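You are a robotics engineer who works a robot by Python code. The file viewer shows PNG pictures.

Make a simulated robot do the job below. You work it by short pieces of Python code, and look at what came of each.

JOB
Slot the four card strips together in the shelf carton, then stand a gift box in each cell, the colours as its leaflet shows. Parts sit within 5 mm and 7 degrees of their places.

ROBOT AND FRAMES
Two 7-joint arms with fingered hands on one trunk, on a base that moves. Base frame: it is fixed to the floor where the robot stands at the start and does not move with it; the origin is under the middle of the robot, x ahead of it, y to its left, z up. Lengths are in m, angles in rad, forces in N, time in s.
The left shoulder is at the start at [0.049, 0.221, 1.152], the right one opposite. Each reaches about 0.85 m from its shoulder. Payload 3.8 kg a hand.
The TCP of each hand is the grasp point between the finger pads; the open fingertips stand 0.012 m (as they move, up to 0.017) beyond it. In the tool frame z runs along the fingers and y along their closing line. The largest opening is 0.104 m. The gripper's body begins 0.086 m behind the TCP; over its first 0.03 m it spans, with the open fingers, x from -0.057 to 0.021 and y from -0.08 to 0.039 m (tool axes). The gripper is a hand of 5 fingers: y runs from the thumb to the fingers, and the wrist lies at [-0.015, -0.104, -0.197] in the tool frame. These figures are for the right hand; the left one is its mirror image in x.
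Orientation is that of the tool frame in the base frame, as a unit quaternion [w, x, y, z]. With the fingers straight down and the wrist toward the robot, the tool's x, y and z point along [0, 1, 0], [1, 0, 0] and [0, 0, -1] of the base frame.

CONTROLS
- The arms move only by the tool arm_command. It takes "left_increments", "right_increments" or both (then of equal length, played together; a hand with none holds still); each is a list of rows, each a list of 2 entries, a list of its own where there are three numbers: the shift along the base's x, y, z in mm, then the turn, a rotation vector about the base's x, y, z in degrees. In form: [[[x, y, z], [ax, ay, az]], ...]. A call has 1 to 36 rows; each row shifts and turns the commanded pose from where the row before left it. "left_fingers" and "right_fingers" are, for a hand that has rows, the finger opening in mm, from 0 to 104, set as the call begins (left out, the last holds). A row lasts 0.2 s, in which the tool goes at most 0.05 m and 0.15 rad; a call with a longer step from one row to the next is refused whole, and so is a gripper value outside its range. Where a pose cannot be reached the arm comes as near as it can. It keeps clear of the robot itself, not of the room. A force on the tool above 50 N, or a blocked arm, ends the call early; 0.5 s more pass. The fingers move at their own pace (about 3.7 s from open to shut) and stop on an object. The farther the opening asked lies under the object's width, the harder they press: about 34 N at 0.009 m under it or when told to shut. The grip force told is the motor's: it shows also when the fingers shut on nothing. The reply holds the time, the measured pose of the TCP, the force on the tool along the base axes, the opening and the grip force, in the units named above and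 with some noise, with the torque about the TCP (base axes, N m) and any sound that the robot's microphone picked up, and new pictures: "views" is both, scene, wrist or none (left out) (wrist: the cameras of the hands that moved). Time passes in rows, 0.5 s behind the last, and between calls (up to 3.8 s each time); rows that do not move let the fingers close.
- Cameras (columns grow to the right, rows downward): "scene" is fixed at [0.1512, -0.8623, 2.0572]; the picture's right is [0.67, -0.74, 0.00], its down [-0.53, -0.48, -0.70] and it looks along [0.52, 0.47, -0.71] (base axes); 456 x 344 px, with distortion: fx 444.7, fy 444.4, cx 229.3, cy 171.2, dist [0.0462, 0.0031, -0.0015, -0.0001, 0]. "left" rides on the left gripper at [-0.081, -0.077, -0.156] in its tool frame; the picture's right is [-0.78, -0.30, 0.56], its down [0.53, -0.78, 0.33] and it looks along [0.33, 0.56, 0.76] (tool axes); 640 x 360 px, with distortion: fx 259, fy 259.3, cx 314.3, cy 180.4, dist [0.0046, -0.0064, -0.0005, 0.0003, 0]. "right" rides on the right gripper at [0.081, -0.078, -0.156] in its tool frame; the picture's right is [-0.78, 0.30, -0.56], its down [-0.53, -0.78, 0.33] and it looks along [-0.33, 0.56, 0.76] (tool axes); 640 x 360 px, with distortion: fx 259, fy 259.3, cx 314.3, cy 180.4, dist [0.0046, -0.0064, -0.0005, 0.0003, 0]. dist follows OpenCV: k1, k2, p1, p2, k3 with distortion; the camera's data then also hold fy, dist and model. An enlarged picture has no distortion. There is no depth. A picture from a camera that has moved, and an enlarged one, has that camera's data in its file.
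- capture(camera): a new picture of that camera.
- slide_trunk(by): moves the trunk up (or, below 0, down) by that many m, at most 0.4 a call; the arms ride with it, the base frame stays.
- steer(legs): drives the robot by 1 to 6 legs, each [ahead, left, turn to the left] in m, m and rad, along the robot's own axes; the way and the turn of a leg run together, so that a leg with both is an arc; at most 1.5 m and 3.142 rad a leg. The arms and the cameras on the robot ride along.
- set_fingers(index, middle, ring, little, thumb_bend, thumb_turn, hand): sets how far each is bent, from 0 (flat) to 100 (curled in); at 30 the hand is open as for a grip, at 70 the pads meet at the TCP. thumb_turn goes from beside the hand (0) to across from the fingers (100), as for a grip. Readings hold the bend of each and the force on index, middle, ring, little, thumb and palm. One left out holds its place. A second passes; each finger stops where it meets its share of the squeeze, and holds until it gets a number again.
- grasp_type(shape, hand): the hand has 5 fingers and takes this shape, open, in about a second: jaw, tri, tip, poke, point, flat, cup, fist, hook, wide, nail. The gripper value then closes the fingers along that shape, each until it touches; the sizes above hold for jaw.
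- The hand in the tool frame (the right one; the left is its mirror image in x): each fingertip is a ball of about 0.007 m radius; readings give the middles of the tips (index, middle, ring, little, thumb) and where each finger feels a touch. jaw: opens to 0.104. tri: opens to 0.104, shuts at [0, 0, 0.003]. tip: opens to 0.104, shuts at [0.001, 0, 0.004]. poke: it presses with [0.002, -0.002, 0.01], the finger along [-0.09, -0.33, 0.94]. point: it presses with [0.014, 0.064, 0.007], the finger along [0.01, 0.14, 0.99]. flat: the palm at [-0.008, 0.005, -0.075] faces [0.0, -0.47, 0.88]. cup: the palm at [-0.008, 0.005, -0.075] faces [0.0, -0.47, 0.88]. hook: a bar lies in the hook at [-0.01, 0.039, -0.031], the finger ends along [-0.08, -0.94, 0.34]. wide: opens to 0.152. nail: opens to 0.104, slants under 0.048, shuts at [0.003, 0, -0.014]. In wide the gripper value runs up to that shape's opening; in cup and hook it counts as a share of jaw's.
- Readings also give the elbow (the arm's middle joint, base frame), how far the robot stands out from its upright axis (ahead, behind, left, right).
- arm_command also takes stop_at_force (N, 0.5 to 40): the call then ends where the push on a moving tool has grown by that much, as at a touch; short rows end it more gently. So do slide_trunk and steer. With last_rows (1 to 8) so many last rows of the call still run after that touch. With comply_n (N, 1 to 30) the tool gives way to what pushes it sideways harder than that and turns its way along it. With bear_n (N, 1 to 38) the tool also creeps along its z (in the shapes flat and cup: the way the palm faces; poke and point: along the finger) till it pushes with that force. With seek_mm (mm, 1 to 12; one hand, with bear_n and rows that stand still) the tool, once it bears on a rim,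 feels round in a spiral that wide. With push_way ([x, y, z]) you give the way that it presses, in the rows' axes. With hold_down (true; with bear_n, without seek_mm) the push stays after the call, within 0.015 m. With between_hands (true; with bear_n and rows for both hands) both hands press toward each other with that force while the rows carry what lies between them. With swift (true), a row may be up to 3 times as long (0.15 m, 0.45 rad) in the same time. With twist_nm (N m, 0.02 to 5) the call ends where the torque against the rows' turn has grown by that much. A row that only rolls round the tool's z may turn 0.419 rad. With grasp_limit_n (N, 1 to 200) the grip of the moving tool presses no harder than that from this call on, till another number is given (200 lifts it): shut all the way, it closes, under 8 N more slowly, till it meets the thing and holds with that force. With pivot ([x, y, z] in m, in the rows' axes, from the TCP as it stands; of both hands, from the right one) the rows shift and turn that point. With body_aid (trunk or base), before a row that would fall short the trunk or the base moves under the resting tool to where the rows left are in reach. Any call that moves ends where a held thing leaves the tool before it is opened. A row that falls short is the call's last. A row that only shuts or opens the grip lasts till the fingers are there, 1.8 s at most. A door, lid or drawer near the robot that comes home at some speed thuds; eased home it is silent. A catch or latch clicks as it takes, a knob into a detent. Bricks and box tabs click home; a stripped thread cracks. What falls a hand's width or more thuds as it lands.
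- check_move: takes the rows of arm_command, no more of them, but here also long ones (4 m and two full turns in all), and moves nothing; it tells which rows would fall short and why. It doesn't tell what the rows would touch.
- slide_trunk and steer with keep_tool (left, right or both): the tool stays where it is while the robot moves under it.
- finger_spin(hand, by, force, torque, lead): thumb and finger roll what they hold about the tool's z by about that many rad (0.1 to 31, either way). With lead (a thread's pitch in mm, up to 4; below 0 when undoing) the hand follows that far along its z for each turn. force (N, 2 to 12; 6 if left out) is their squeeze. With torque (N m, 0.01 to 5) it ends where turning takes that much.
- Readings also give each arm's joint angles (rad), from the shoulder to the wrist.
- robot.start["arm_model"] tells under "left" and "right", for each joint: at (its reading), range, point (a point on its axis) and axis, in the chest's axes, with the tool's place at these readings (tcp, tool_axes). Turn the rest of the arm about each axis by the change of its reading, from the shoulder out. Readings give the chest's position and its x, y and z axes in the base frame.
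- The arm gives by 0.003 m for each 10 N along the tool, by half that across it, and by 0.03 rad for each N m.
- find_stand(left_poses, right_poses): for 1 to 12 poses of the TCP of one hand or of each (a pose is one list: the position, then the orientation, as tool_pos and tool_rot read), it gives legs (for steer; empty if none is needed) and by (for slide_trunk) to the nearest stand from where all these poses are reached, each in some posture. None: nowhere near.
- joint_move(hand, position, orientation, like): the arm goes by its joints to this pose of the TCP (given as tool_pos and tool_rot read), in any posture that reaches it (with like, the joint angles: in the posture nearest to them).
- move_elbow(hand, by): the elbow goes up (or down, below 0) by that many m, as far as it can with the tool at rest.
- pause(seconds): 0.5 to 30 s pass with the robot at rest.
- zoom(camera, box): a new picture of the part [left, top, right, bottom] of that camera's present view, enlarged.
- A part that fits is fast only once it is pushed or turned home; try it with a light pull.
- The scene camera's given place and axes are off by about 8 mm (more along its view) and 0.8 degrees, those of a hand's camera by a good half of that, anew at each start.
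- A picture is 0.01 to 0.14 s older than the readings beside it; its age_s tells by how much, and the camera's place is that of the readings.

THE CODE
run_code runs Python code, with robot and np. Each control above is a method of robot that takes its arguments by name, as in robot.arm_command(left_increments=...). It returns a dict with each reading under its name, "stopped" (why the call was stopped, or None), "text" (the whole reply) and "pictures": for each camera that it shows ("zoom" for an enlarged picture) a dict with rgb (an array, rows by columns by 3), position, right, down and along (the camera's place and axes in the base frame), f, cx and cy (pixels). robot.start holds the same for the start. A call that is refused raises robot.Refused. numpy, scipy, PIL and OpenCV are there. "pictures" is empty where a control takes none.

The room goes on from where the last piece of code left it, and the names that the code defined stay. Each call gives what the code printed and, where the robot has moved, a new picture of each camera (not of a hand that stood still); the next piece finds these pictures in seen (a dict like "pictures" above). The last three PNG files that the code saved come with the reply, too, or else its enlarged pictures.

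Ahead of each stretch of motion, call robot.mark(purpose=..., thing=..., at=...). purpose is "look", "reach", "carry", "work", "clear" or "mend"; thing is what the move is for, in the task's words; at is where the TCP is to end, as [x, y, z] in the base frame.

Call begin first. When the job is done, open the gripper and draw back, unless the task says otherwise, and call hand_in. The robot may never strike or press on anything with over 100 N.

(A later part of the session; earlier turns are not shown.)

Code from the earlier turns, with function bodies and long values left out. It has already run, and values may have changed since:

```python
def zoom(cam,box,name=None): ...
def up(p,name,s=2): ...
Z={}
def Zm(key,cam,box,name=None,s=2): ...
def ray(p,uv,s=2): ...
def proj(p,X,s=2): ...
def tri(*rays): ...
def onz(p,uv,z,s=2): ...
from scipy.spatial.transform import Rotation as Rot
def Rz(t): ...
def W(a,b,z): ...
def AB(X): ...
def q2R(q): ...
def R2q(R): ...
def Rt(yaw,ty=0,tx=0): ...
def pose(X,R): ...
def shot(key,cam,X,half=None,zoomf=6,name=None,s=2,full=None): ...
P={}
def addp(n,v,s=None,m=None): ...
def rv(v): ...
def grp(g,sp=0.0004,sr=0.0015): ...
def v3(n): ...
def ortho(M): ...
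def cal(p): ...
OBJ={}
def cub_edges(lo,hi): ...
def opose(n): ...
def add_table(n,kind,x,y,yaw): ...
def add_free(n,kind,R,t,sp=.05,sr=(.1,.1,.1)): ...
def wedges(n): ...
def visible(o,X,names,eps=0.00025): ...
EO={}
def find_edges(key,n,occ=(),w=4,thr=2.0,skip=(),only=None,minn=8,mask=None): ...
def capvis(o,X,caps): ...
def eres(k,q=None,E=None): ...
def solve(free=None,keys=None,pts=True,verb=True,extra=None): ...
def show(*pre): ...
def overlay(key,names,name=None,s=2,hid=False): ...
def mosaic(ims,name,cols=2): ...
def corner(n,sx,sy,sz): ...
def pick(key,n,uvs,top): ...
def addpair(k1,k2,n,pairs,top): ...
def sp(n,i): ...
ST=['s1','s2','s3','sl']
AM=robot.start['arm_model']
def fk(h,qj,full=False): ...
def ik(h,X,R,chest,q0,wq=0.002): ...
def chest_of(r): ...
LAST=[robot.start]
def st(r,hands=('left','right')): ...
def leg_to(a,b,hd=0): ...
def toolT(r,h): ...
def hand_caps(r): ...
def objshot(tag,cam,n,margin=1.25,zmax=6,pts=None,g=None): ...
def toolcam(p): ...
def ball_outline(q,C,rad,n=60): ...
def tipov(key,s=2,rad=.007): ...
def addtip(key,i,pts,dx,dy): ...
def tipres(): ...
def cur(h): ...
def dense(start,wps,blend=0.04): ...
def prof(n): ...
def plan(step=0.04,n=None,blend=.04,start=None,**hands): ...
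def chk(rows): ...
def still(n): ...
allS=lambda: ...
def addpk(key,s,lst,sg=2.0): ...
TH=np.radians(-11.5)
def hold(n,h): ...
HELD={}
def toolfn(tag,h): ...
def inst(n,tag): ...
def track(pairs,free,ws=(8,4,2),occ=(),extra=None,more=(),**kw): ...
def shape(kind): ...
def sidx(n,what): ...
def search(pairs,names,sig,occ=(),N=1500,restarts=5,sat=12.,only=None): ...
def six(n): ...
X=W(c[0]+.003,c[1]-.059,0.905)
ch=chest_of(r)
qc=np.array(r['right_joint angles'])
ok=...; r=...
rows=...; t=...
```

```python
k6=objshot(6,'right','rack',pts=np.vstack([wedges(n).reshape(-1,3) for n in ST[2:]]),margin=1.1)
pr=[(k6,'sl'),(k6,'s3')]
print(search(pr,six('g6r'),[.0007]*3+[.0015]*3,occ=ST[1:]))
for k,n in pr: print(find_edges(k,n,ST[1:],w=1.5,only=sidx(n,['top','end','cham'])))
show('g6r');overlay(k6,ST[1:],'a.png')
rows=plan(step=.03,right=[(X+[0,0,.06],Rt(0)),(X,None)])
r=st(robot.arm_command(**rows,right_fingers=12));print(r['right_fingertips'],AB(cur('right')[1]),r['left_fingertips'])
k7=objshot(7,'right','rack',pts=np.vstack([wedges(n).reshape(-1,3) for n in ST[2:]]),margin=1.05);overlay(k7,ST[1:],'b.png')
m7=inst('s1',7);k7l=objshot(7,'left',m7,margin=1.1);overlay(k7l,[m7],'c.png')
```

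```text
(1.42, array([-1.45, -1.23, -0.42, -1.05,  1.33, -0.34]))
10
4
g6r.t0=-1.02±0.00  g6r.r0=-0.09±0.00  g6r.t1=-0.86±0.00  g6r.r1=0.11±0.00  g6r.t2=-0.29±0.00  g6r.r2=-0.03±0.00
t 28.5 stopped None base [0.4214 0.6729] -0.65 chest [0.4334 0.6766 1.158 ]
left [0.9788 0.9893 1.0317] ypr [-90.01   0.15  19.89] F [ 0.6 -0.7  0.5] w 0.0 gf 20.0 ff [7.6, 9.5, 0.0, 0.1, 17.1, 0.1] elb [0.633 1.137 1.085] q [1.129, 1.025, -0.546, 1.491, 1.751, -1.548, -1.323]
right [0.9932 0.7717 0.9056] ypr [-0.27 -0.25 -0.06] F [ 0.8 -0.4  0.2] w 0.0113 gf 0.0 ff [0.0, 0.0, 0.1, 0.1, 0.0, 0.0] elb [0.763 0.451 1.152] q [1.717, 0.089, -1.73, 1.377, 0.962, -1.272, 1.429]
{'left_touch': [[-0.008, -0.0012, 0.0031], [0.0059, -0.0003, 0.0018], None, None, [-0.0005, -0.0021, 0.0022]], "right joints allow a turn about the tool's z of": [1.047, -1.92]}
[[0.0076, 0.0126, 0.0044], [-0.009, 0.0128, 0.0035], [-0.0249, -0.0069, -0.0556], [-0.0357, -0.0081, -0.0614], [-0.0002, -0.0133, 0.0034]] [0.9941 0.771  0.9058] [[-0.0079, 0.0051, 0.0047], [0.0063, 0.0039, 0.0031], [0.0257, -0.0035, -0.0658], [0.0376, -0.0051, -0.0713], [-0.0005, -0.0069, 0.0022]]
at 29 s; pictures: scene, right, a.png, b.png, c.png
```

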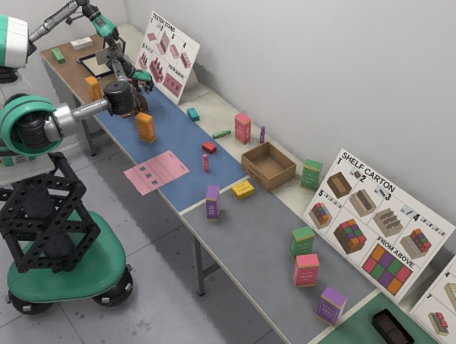

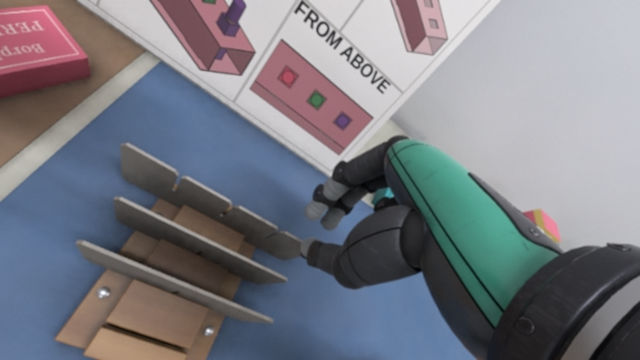

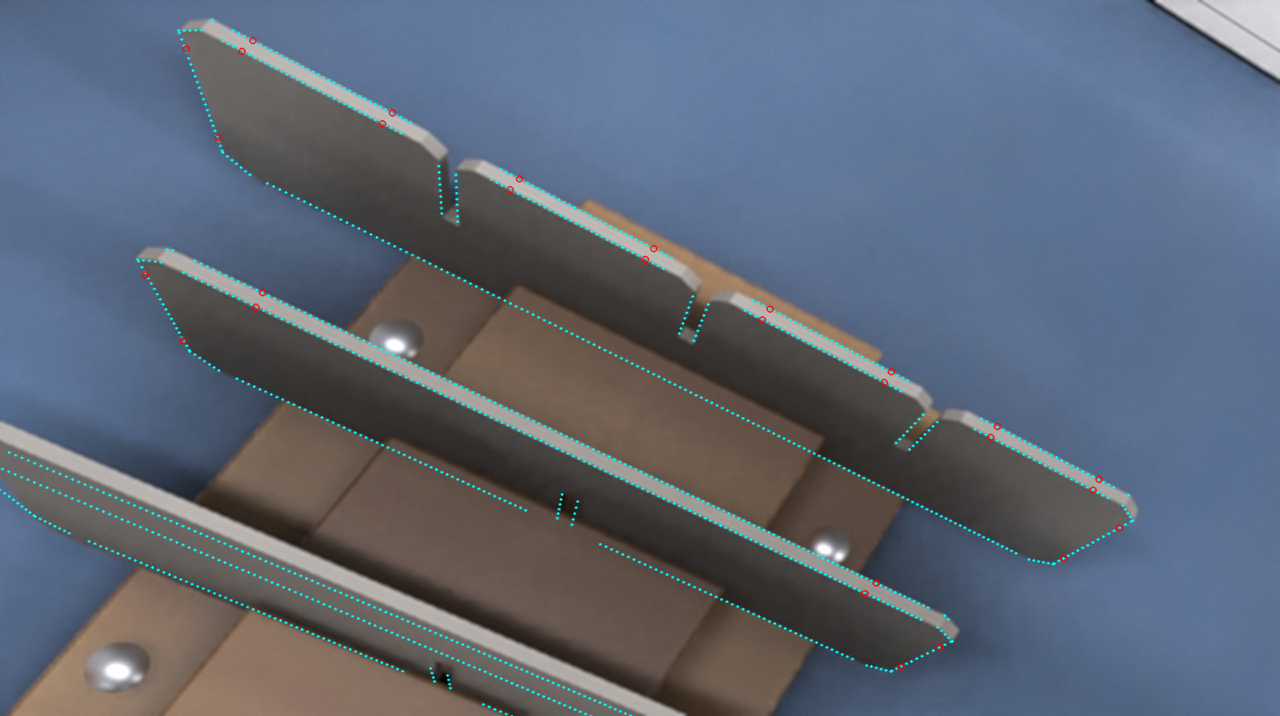

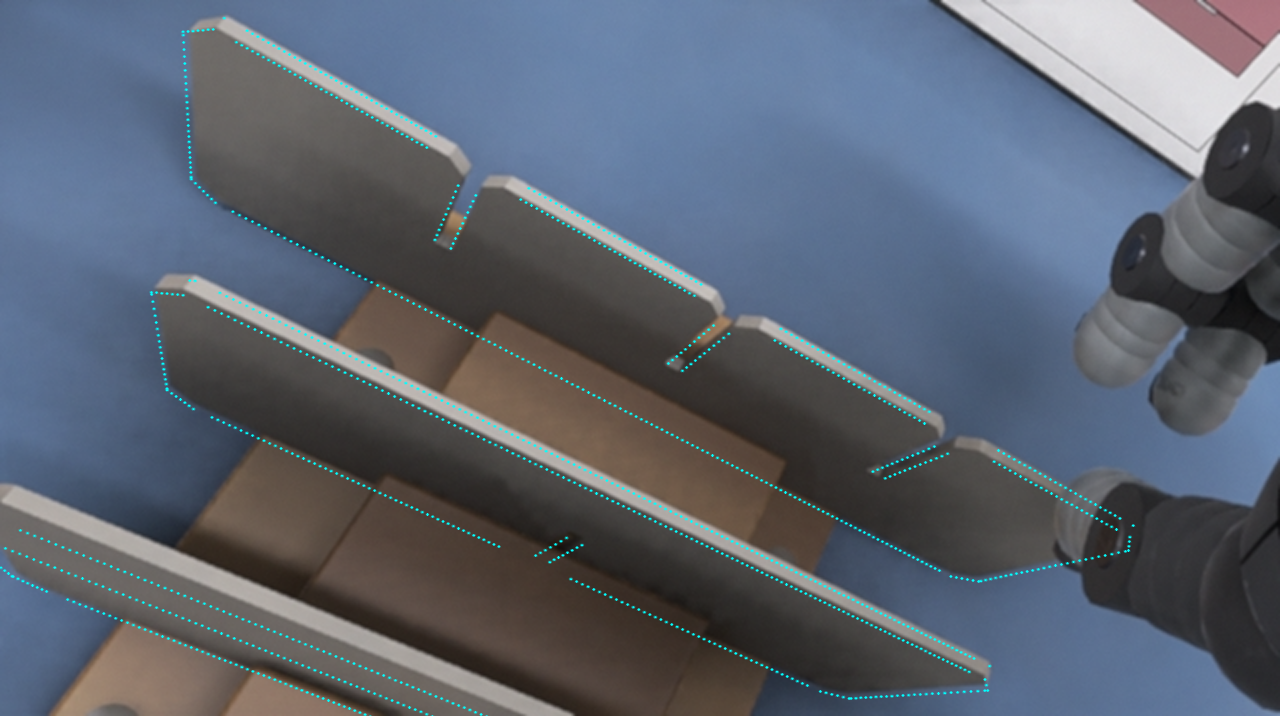

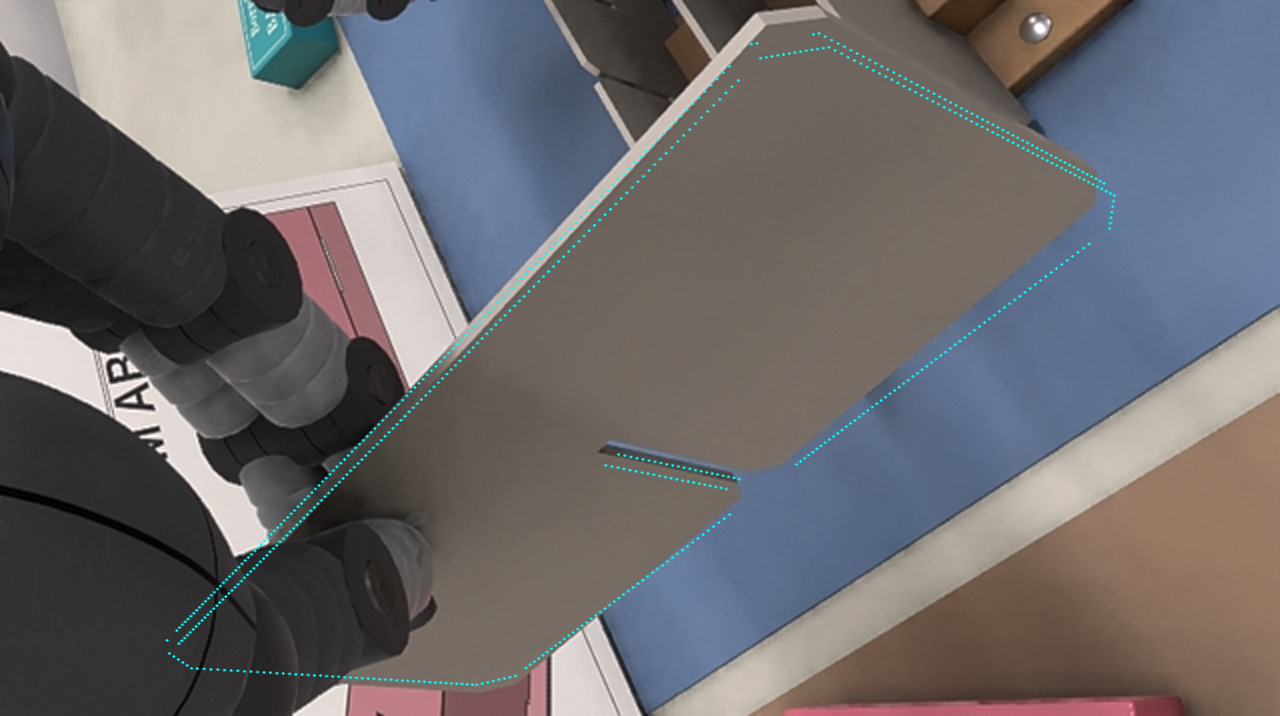

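```python
def rehold(n,tag):
    old=OBJ[n+'@'].get('par',n+'@');R=OBJ[n+'@']['R']@rv(v3(old+'.r'));t=v3(old+'.t');par=f'{n}#{tag}_'
    OBJ[n+'@']=dict(kind=OBJ[n]['kind'],mode='free',R=R,par=par)
    for i in range(3):addp(f'{par}.t{i}',t[i],.003);addp(f'{par}.r{i}',0,.08)
    m=f'{n}@{tag}';OBJ[m]=dict(OBJ[n+'@'],T=toolfn(tag,HELD[n]));return m,par
def desc(m,ref=0):
    R,t=opose(m);Rl=Rz(-TH)@R;k=OBJ[m]['kind'];e=Rot.from_matrix(Rl@Rz(np.radians(-ref))).as_rotvec(degrees=True)
    o=AB(t+R@[0,0,P['box.h'] if k=='box' else -P['s.h']]);top,bot=(o,AB(t)) if k=='box' else(AB(t),o)
    print(m,'top',top,'bot',bot,'rot(a,b,z)',e.round(2))
m7,par=rehold('s1',7)
print(search([(k7l,m7)],six(par),[.0015]*3+[.02,.05,.04]));track([(k7l,m7)],[par],ws=(2.5,1.5));show(par);desc('s1@5',-90);desc(m7,-90)
pr=[(k7,'sl'),(k7,'s3')]
print(search(pr,six('g7r'),[.0007]*3+[.0015]*3,occ=ST[1:]))
for k,n in pr: print(find_edges(k,n,ST[1:],w=1.5,only=sidx(n,['top','end','cham'])))
solve();show('left','right','zt','carton','g6r','g7r','s.')
print(AB(opose('sl')[1]),AB(toolfn(7,'right')()[1]))
overlay(k7l,[m7],'a.png');k7s=objshot(7,'scene',m7);overlay(k7s,[m7],'b.png')
```

```text
(1.18, array([-0.82,  0.09, -0.55,  0.78, -0.28,  1.21]))
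edges [9] rms [0.17]
s1#7_.t0=-23.46±0.07  s1#7_.r0=1.24±0.10  s1#7_.t1=2.47±0.20  s1#7_.r1=-0.24±0.10  s1#7_.t2=-19.47±0.27  s1#7_.r2=3.04±0.08
s1@5 top [0.9521 0.9881 1.0429] bot [0.9526 0.9939 0.9732] rot(a,b,z) [ 4.83 -0.48  0.67]
s1@7 top [0.9507 0.9872 1.0413] bot [0.9526 0.9929 0.9716] rot(a,b,z) [ 4.56 -1.75  3.72]
(1.36, array([-1.22,  0.53,  1.55, -0.55, -0.09, -0.16]))
10
4
cost 624.7 n 980
left.t0=-1.13±0.40  left.r0=0.03±0.05  left.t1=3.36±0.33  left.r1=0.11±0.05  left.t2=3.06±0.59  left.r2=-0.22±0.05  left.f=-2.66±0.58
right.t0=-4.01±0.38  right.r0=-0.47±0.05  right.t1=-3.71±0.38  right.r1=-0.21±0.05  right.t2=-5.39±0.64  right.r2=0.22±0.05  right.f=-2.43±0.78
zt=801.71±0.60
carton.x=1178.65±0.46  carton.y=-116.40±0.41  carton.yaw=-11.59±0.05
g6r.t0=-0.36±0.32  g6r.r0=-0.10±0.06  g6r.t1=-0.39±0.33  g6r.r1=0.11±0.06  g6r.t2=-0.45±0.29  g6r.r2=-0.05±0.05
g7r.t0=-0.18±0.29  g7r.r0=0.02±0.06  g7r.t1=0.27±0.30  g7r.r1=0.01±0.07  g7r.t2=0.82±0.26  g7r.r2=0.01±0.05
s.t=2.15±0.02  s.h=69.95±0.19  s.long=164.38±0.16  s.short=129.34±0.14  s.w=2.69±0.09  s.p=41.98±0.09  s.c=6.00±2.00  s.base=7.20±0.32
[0.9904 0.8307 0.8789] [0.9945 0.7708 0.9066]
at 29 s; pictures: a.png, b.png
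```

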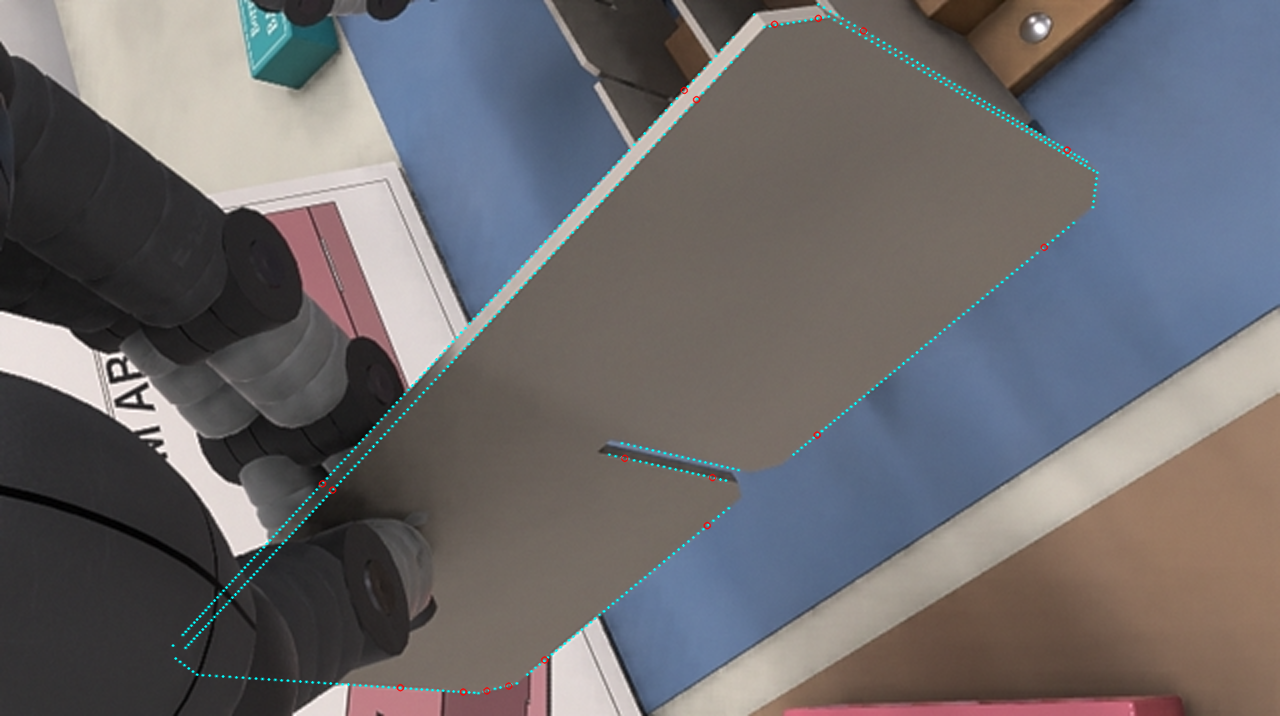

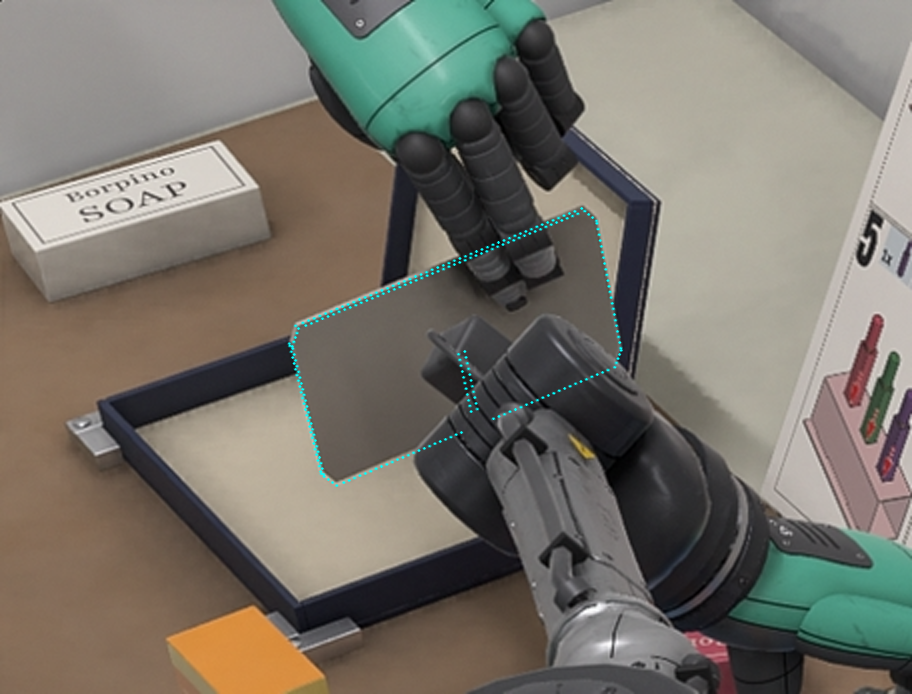

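```python
X=W(0.9925,0.7715,0.8715)
robot.mark(purpose='reach',thing='long strip',at=list(X))
rows=plan(step=.012,blend=.006,right=[(X+[0,0,.02],Rt(0)),(X,None)])
r=st(robot.arm_command(**rows),['right'])
if max(r['right_finger forces'])<6:
    rows=plan(n=1,right=[(W(0.9908,0.7715,0.8715),Rt(0))]);rows['right_increments']+=still(3)
    r=st(robot.arm_command(**rows,right_fingers=0,grasp_limit_n=10));print(r['right_fingertips'],r['left_fingertips'])
```

```text
t 29.6 stopped None base [0.4214 0.6729] -0.65 chest [0.4353 0.6759 1.1579]
right [0.9907 0.7711 0.8706] ypr [0.22 0.21 0.47] F [ 0.3 -0.1 -0.5] w 0.0113 gf 0.0 ff [0.0, 0.1, 0.0, 0.0, 0.0, 0.0] elb [0.764 0.457 1.139] q [1.681, 0.082, -1.78, 1.367, 0.934, -1.216, 1.461]
{'left_touch': [[-0.0073, 0.0002, 0.003], [0.0058, -0.0003, 0.0023], None, None, [0.0, -0.0017, 0.002]], "right joints allow a turn about the tool's z of": [1.047, -1.92]}
t 31.0 stopped None base [0.4214 0.6729] -0.65 chest [0.4352 0.6759 1.158 ]
left [0.9788 0.9892 1.0317] ypr [-90.03   0.04  19.9 ] F [-0.7 -0.4 -1.2] w 0.0 gf 19.6 ff [7.6, 9.5, 0.1, 0.0, 17.1, 0.1] elb [0.632 1.135 1.085] q [1.133, 1.025, -0.545, 1.492, 1.751, -1.55, -1.319]
right [0.9911 0.7709 0.871 ] ypr [-0.27  0.11 -0.5 ] F [-0.5  0.4  0.1] w 0.0001 gf 9.6 ff [3.8, 4.6, 0.1, 0.1, 8.2, 0.1] elb [0.764 0.46  1.14 ] q [1.682, 0.072, -1.782, 1.354, 0.934, -1.23, 1.461]
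{'left_mean force': [-0.27, 0.08, -0.28], 'left_touch': [[-0.0081, 0.0001, 0.0029], [0.0063, -0.0001, 0.0014], None, None, [-0.0016, -0.0023, 0.0018]], 'right_mean force': [0.02, -0.27, 0.14], 'right_touch': [[0.0087, 0.001, 0.0027], [-0.0079, 0.0006, 0.0029], None, None, [-0.0007, -0.0004, 0.0025]], "right joints allow a turn about the tool's z of": [1.047, -1.92]}
[[0.0085, 0.0065, 0.0033], [-0.0088, 0.0069, 0.0038], [-0.0251, -0.007, -0.061], [-0.0361, -0.0077, -0.0664], [-0.0001, -0.0072, 0.0036]] [[-0.0079, 0.0051, 0.0047], [0.0063, 0.0039, 0.0031], [0.0257, -0.0035, -0.0658], [0.0376, -0.0051, -0.0713], [-0.0005, -0.0069, 0.0022]]
at 31 s; pictures: scene, right
```

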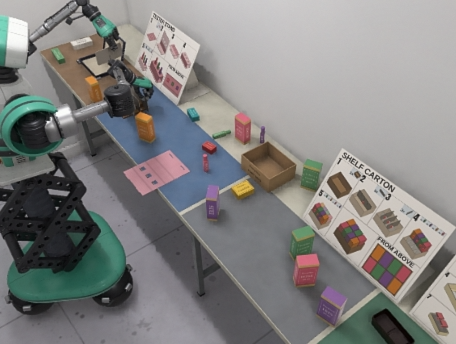

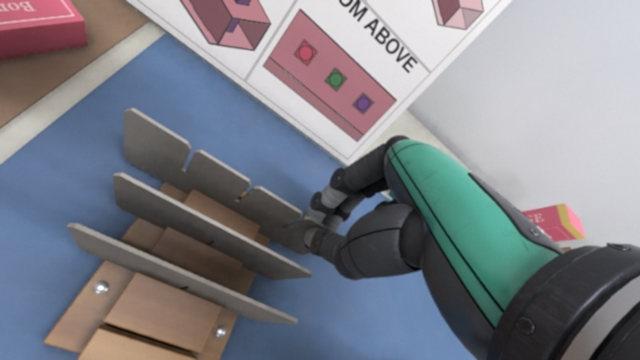

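```python
def onb(p,uv,b,s=2):
    o,d=ray(p,uv,s);o,d=AB(o),AB(d);return o+d*(b-o[1])/d[1]
Z['s1_body']['cam']='scene';q=cal(Z['s1_body'])
for nm,uv in[('scissor front',(326,325)),('scissor top front',(275,190)),('plat corner',(5,178)),('plat',(158,138)),('top piv',(103,178)),('low back',(80,450)),('low front',(220,447)),('back',(5,320)),('wheel',(428,450)),('wheelbot',(360,572))]:
    print(nm,[(onb(q,uv,0.673-w)-[0.4215,0.673,0]).round(2) for w in(.12,.16,.2,.26)])
p=Zm('s8_body','scene',[0,90,200,330],'a.png')
C=Rz(TH)@ortho(np.array(robot.start['chest axes']).T)
for a0,b0 in[(.55,.13),(.58,.13)]:
    ch=(C,W(a0+.011,b0+.002,1.157));print(a0,b0)
    for nm,h,X_,R_ in[('cross','left',(1.207,.163,.868),Rt(-93,20,4)),('crossup','left',(1.207,.079,.95),Rt(-90,20)),('rack','left',(.958,.859,.87),Rt(0,20)),('long','right',(1.178,.062,.868),Rt(0)),('backup','right',(1.211,.1,1.05),Rt(0)),('jasB','right',(1.259,-.033,.91),Rt(28)),('amberL','left',(.837,.971,.91),Rt(-89)),('amberL','left',(.837,.971,.91),Rt(0,20)),('irisR','right',(.929,-.458,.91),Rt(-75))]:
        ww=W(*X_)+R_@np.array([.015 if h=='left' else -.015,-.104,-.197]);sh=C@np.array(AM[h]['point'][1])+ch[1]
        qq,e,el=ik(h,W(*X_),R_,ch,np.array(LAST[-1][h+'_joint angles']));print('  ',nm,np.linalg.norm(ww-sh).round(3),qq.round(2),round(e,4),AB(el).round(2))
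for b in(.13,.2):
  print(robot.find_stand(left_poses=[pose(W(1.28,b+.22,.95),Rt(0))],right_poses=[pose(W(1.28,b-.22,.95),Rt(0))])['text'])
```

```text
scissor front [array([ 0.16, -0.12,  0.45]), array([ 0.15, -0.16,  0.5 ]), array([ 0.14, -0.2 ,  0.54]), array([ 0.13, -0.26,  0.62])]
scissor top front [array([ 0.15, -0.12,  0.73]), array([ 0.14, -0.16,  0.77]), array([ 0.14, -0.2 ,  0.81]), array([ 0.12, -0.26,  0.87])]
plat corner [array([-0.11, -0.12,  0.92]), array([-0.11, -0.16,  0.95]), array([-0.11, -0.2 ,  0.99]), array([-0.11, -0.26,  1.04])]
plat [array([ 0.05, -0.12,  0.88]), array([ 0.04, -0.16,  0.92]), array([ 0.04, -0.2 ,  0.95]), array([ 0.03, -0.26,  1.01])]
top piv [array([-0.02, -0.12,  0.86]), array([-0.03, -0.16,  0.9 ]), array([-0.03, -0.2 ,  0.93]), array([-0.03, -0.26,  0.99])]
low back [array([-0.19, -0.12,  0.45]), array([-0.18, -0.16,  0.5 ]), array([-0.18, -0.2 ,  0.55]), array([-0.18, -0.26,  0.62])]
low front [array([-0.03, -0.12,  0.32]), array([-0.04, -0.16,  0.37]), array([-0.04, -0.2 ,  0.42]), array([-0.04, -0.26,  0.5 ])]
back [array([-0.19, -0.12,  0.72]), array([-0.18, -0.16,  0.76]), array([-0.18, -0.2 ,  0.8 ]), array([-0.18, -0.26,  0.86])]
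wheel [array([ 0.25, -0.12,  0.05]), array([ 0.24, -0.16,  0.11]), array([ 0.23, -0.2 ,  0.17]), array([ 0.21, -0.26,  0.26])]
wheelbot [array([ 0.08, -0.12, -0.16]), array([ 0.08, -0.16, -0.09]), array([ 0.07, -0.2 , -0.03]), array([ 0.06, -0.26,  0.07])]
0.55 0.13
   cross 0.571 [ 1.24  0.27 -0.93  1.02  1.3  -1.16 -1.23] 0.0 [0.86 0.41 1.04]
   crossup 0.579 [ 1.39  0.11 -0.94  0.95  1.29 -1.18 -1.06] 0.0 [0.88 0.36 1.08]
   rack 0.527 [ 0.13  0.86  0.73  1.32  0.84 -1.2  -0.82] 0.0001 [0.62 0.59 0.98]
   long 0.5 [ 1.7   0.49 -1.81  1.47  0.97 -1.03  1.23] 0.0 [ 0.87 -0.2   1.14]
   backup 0.544 [ 1.89  0.32 -1.57  1.21  1.2  -1.29  0.95] 0.0 [ 0.88 -0.15  1.21]
   jasB 0.576 [ 1.55  0.53 -1.41  0.98  1.45 -0.92 -0.05] 0.0001 [ 0.87 -0.21  1.11]
   amberL 0.765 [ 1.4   1.32 -0.83  0.19  1.37 -1.8  -2.68] 0.0971 [0.7  0.63 1.14]
   amberL 0.582 [ 0.11  1.05  1.06  0.92  0.95 -1.31 -1.25] 0.0001 [0.61 0.62 1.03]
   irisR 0.398 [ 1.69  1.8  -1.69  1.95  0.87 -1.4   1.56] 0.0 [ 0.56 -0.38  1.15]
0.58 0.13
   cross 0.542 [ 1.16  0.35 -0.93  1.23  1.26 -1.17 -1.12] 0.0 [0.88 0.43 1.02]
   crossup 0.55 [ 1.32  0.19 -0.94  1.17  1.25 -1.2  -0.94] 0.0 [0.91 0.38 1.06]
   rack 0.513 [ 0.92  1.84 -1.3   1.4   1.96 -0.41 -0.66] 0.0001 [0.6  0.64 1.19]
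   long 0.472 [ 1.72  0.55 -1.83  1.62  0.92 -1.07  1.31] 0.0 [ 0.89 -0.22  1.15]
   backup 0.516 [ 1.91  0.39 -1.58  1.38  1.19 -1.33  1.04] 0.0 [ 0.91 -0.17  1.21]
   jasB 0.546 [ 1.57  0.65 -1.49  1.2   1.42 -0.89  0.08] 0.0001 [ 0.88 -0.24  1.12]
   amberL 0.756 [ 1.36  1.36 -0.82  0.19  1.38 -1.83 -2.72] 0.091 [0.71 0.63 1.14]
   amberL 0.576 [ 0.07  1.01  1.19  0.97  0.9  -1.38 -1.3 ] 0.0 [0.63 0.61 1.02]
   irisR 0.377 [ 1.67  1.91 -1.68  2.04  0.87 -1.39  1.55] 0.0 [ 0.56 -0.37  1.15]
legs: [[0.225, -0.675, 0.0]]
by: -0.1
legs: [[0.225, -0.675, 0.0]]
by: -0.1
at 31 s; pictures: scene, a.png
```

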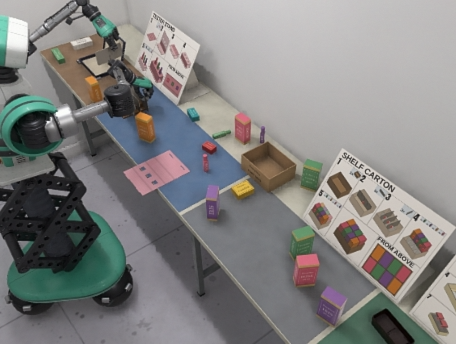

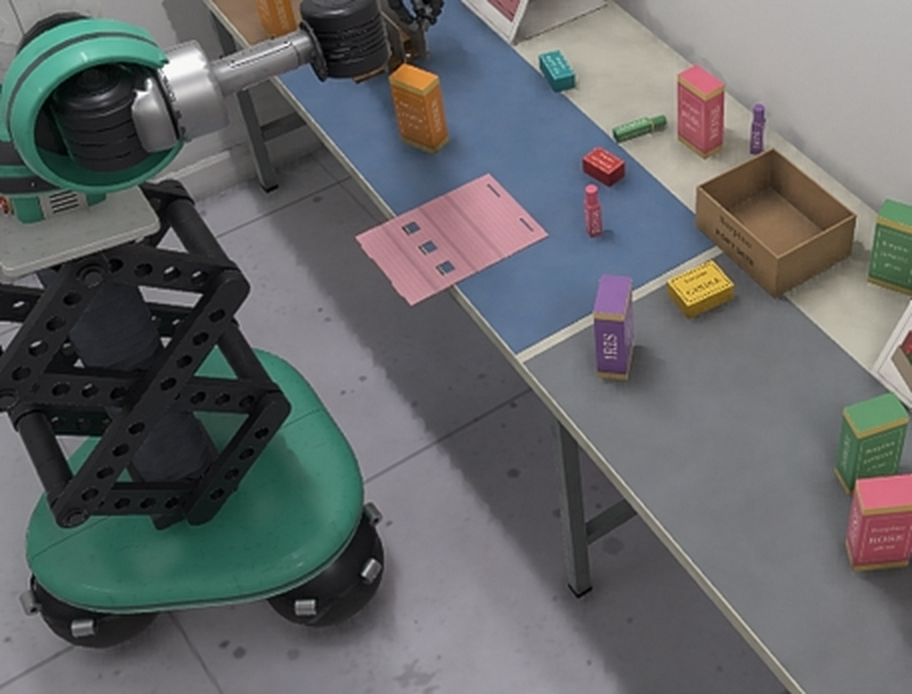

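```python
hold('sl','right')
X0=cur('right')[1]
robot.mark(purpose='carry',thing='long strip and first cross strip',at=list(W(1.178,0.062,1.02)))
rr=plan(step=.03,blend=.03,right=[(X0+[0,0,.15],None),(W(1.044,.575,1.02),Rt(0))])['right_increments']
k=8;rl=still(k)+plan(n=len(rr)-k,left=[(W(1.073,.80,1.03),Rt(-93,20))])['left_increments']
rows=dict(left_increments=rl,right_increments=rr);t=chk(rows)
if t.startswith('every'):
    r=st(robot.arm_command(**rows,grasp_limit_n=12));print(r['right_fingertips'],r['left_fingertips'])
    ml,par=rehold('sl',9);k9=objshot(9,'right',ml,margin=1.2)
    print(search([(k9,ml)],six(par),[.002]*3+[.03,.06,.04]));track([(k9,ml)],[par],ws=(2.5,1.5));desc(ml);overlay(k9,[ml],'a.png')
    ms,par=rehold('s1',9);k9l=objshot(9,'left',ms,margin=1.2)
    print(search([(k9l,ms)],six(par),[.0015]*3+[.02,.05,.04]));track([(k9l,ms)],[par],ws=(2.5,1.5));desc(ms,-90);overlay(k9l,[ms,ml],'b.png')
```

```text
15 rows: every row is in reach
left fingertips at the last pose, as now bent (base frame): [[1.204, 0.566, 1.024], [1.217, 0.564, 1.029], [1.213, 0.573, 1.101], [1.223, 0.572, 1.11], [1.213, 0.577, 1.028]]
right fingertips at the last pose, as now bent (base frame): [[1.145, 0.363, 1.017], [1.142, 0.347, 1.017], [1.126, 0.333, 1.081], [1.123, 0.322, 1.086], [1.131, 0.357, 1.017]]
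t 34.7 stopped None base [0.4214 0.673 ] -0.65 chest [0.4337 0.6766 1.1575]
left [1.0724 0.7988 1.0304] ypr [-92.7    0.19  20.17] F [ 0.8 -0.3  0. ] w 0.0 gf 11.9 ff [4.9, 3.7, 0.1, 0.0, 8.7, 0.0] elb [0.738 1.011 1.091] q [1.401, 0.485, -0.766, 1.159, 1.477, -1.463, -1.211]
right [1.0435 0.5752 1.0195] ypr [ 0.38 -0.31  0.19] F [ 0.1  0.2 -0.4] w 0.0001 gf 11.5 ff [5.6, 5.1, 0.0, 0.1, 10.8, 0.0] elb [0.724 0.308 1.193] q [1.859, 0.602, -1.59, 1.562, 1.154, -1.264, 1.012]
{'left_touch': [[-0.0091, 0.0001, 0.0044], [0.0092, -0.0004, 0.0033], None, None, [-0.0011, -0.002, 0.0039]], 'right_touch': [[0.0087, 0.0013, 0.0037], [-0.0086, 0.001, 0.0032], None, None, [0.0002, -0.0009, 0.0024]], "left joints allow a turn about the tool's z of": [0.873, -2.793], "right joints allow a turn about the tool's z of": [1.745, -1.745]}
[[0.0089, 0.0049, 0.0044], [-0.0096, 0.0056, 0.0034], [-0.0247, -0.0047, -0.0645], [-0.0364, -0.0058, -0.0698], [-0.0001, -0.0072, 0.0036]] [[-0.0098, 0.0047, 0.0035], [0.0088, 0.0045, 0.0041], [0.0257, -0.0035, -0.0658], [0.0376, -0.0051, -0.0713], [-0.0005, -0.0069, 0.0022]]
(1.25, array([ 0.13,  0.6 ,  1.25, -0.51,  0.81,  0.06]))
edges [15] rms [0.43]
sl@9 top [1.0441 0.637  1.0266] bot [1.0413 0.636  0.9567] rot(a,b,z) [-0.83  2.28  0.39]
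(1.33, array([ 0.3 ,  0.23, -0.34, -1.35,  0.92, -0.31]))
edges [10] rms [0.39]
s1@9 top [1.0432 0.7977 1.0399] bot [1.0437 0.8069 0.9706] rot(a,b,z) [ 7.57 -0.47  0.21]
at 35 s; pictures: scene, right, left, a.png, b.png
```

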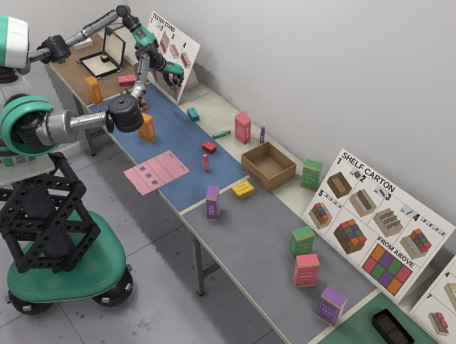

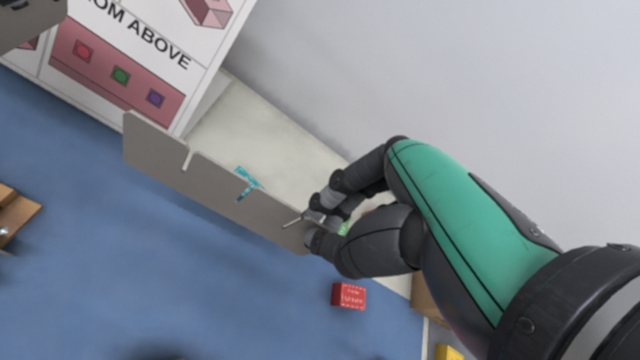

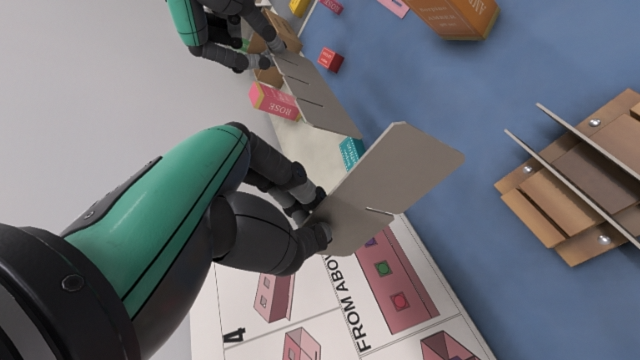

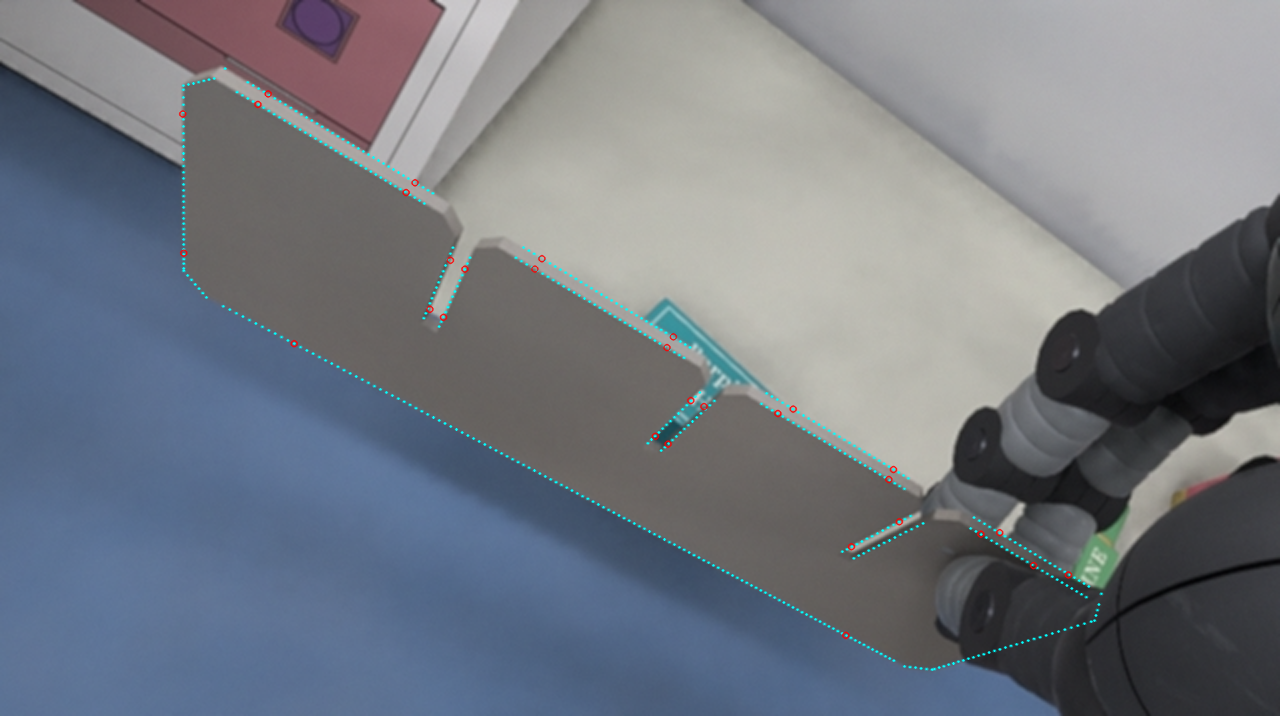

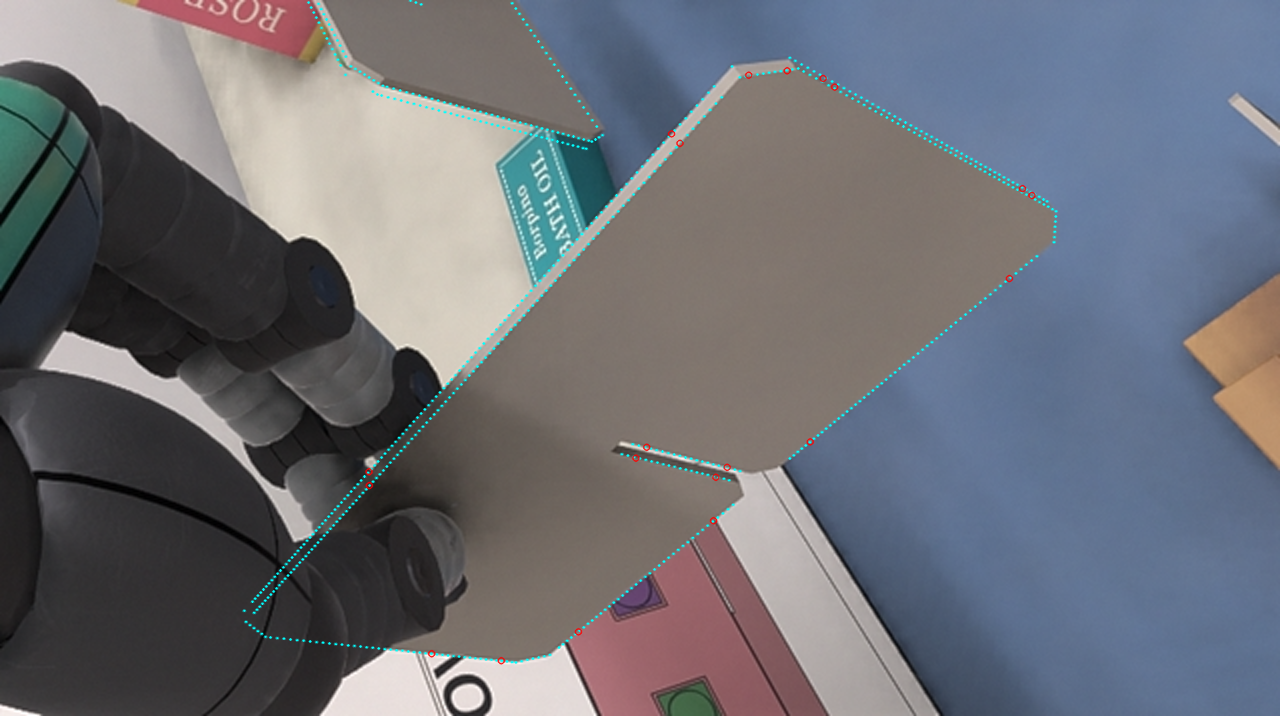

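```python
k9x=objshot(9,'left',ml);parl=OBJ[ml]['par']
print(search([(k9x,ml),(k9,ml)],six(parl)+six('g9l'),[.001]*3+[.01]*3+[.0007]*3+[.0015]*3,occ=[ms]))
track([(k9x,ml),(k9,ml)],[parl,'g9l','g9r'],ws=(2,1.5),occ=[ms]);show('g9l','g9r');desc(ml);overlay(k9x,[ml,ms],'a.png')
k9r=objshot(9,'left','s3');print(find_edges(k9r,'s3',['s2',ms],w=2.5,only=sidx('s3',['top','end','cham'])));overlay(k9r,['s3'],'b.png');EO.pop((k9r,'s3'),None)
l1=leg_to(0.50,0.17);x,y,t=LAST[-1]['robot x, y, heading']
r=st(robot.steer(legs=[l1,[0.055,-0.012,0.0]]))
```

```text
(1.33, array([ 0.11, -0.21, -0.43, -0.14, -0.1 , -0.09,  1.81,  0.46, -0.13,  0.17, -0.53,  0.83]))
edges [19, 16] rms [0.14, 0.43]
g9l.t0=0.51±0.33  g9l.r0=0.05±0.07  g9l.t1=0.07±0.35  g9l.r1=-0.04±0.07  g9l.t2=-0.07±0.33  g9l.r2=0.10±0.06
g9r.t0=-0.51±0.33  g9r.r0=-0.04±0.07  g9r.t1=-0.07±0.35  g9r.r1=0.05±0.07  g9r.t2=0.07±0.33  g9r.r2=-0.01±0.07
sl@9 top [1.0434 0.6367 1.0269] bot [1.0406 0.6355 0.957 ] rot(a,b,z) [-0.97  2.28  0.33]
3
t 39.1 stopped None base [0.558  0.1611] -0.25 chest [0.5666 0.1596 1.1573]
left [1.2032 0.2894 1.0297] ypr [-92.13   0.08  20.05] F [-0.9  0.5  0. ] w 0.0 gf 11.9 ff [4.9, 4.6, 0.0, 0.0, 9.5, 0.0] elb [0.868 0.5   1.092] q [1.401, 0.485, -0.766, 1.159, 1.478, -1.463, -1.213]
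right [1.1777 0.0658 1.0201] ypr [ 0.95 -0.4   0.12] F [-0.1 -0.3 -0.7] w 0.0001 gf 11.8 ff [5.5, 4.8, 0.0, 0.1, 10.5, 0.0] elb [ 0.861 -0.2    1.191] q [1.859, 0.6, -1.59, 1.559, 1.155, -1.265, 1.012]
{'left_touch': [[-0.0084, 0.0002, 0.0034], [0.0085, 0.0002, 0.003], None, None, [-0.0003, -0.0019, 0.003]], 'right_touch': [[0.0086, 0.0008, 0.0046], [-0.009, -0.0001, 0.0026], None, None, [0.0, -0.0006, 0.003]]}
at 39 s; pictures: scene, right, left, a.png, b.png
```

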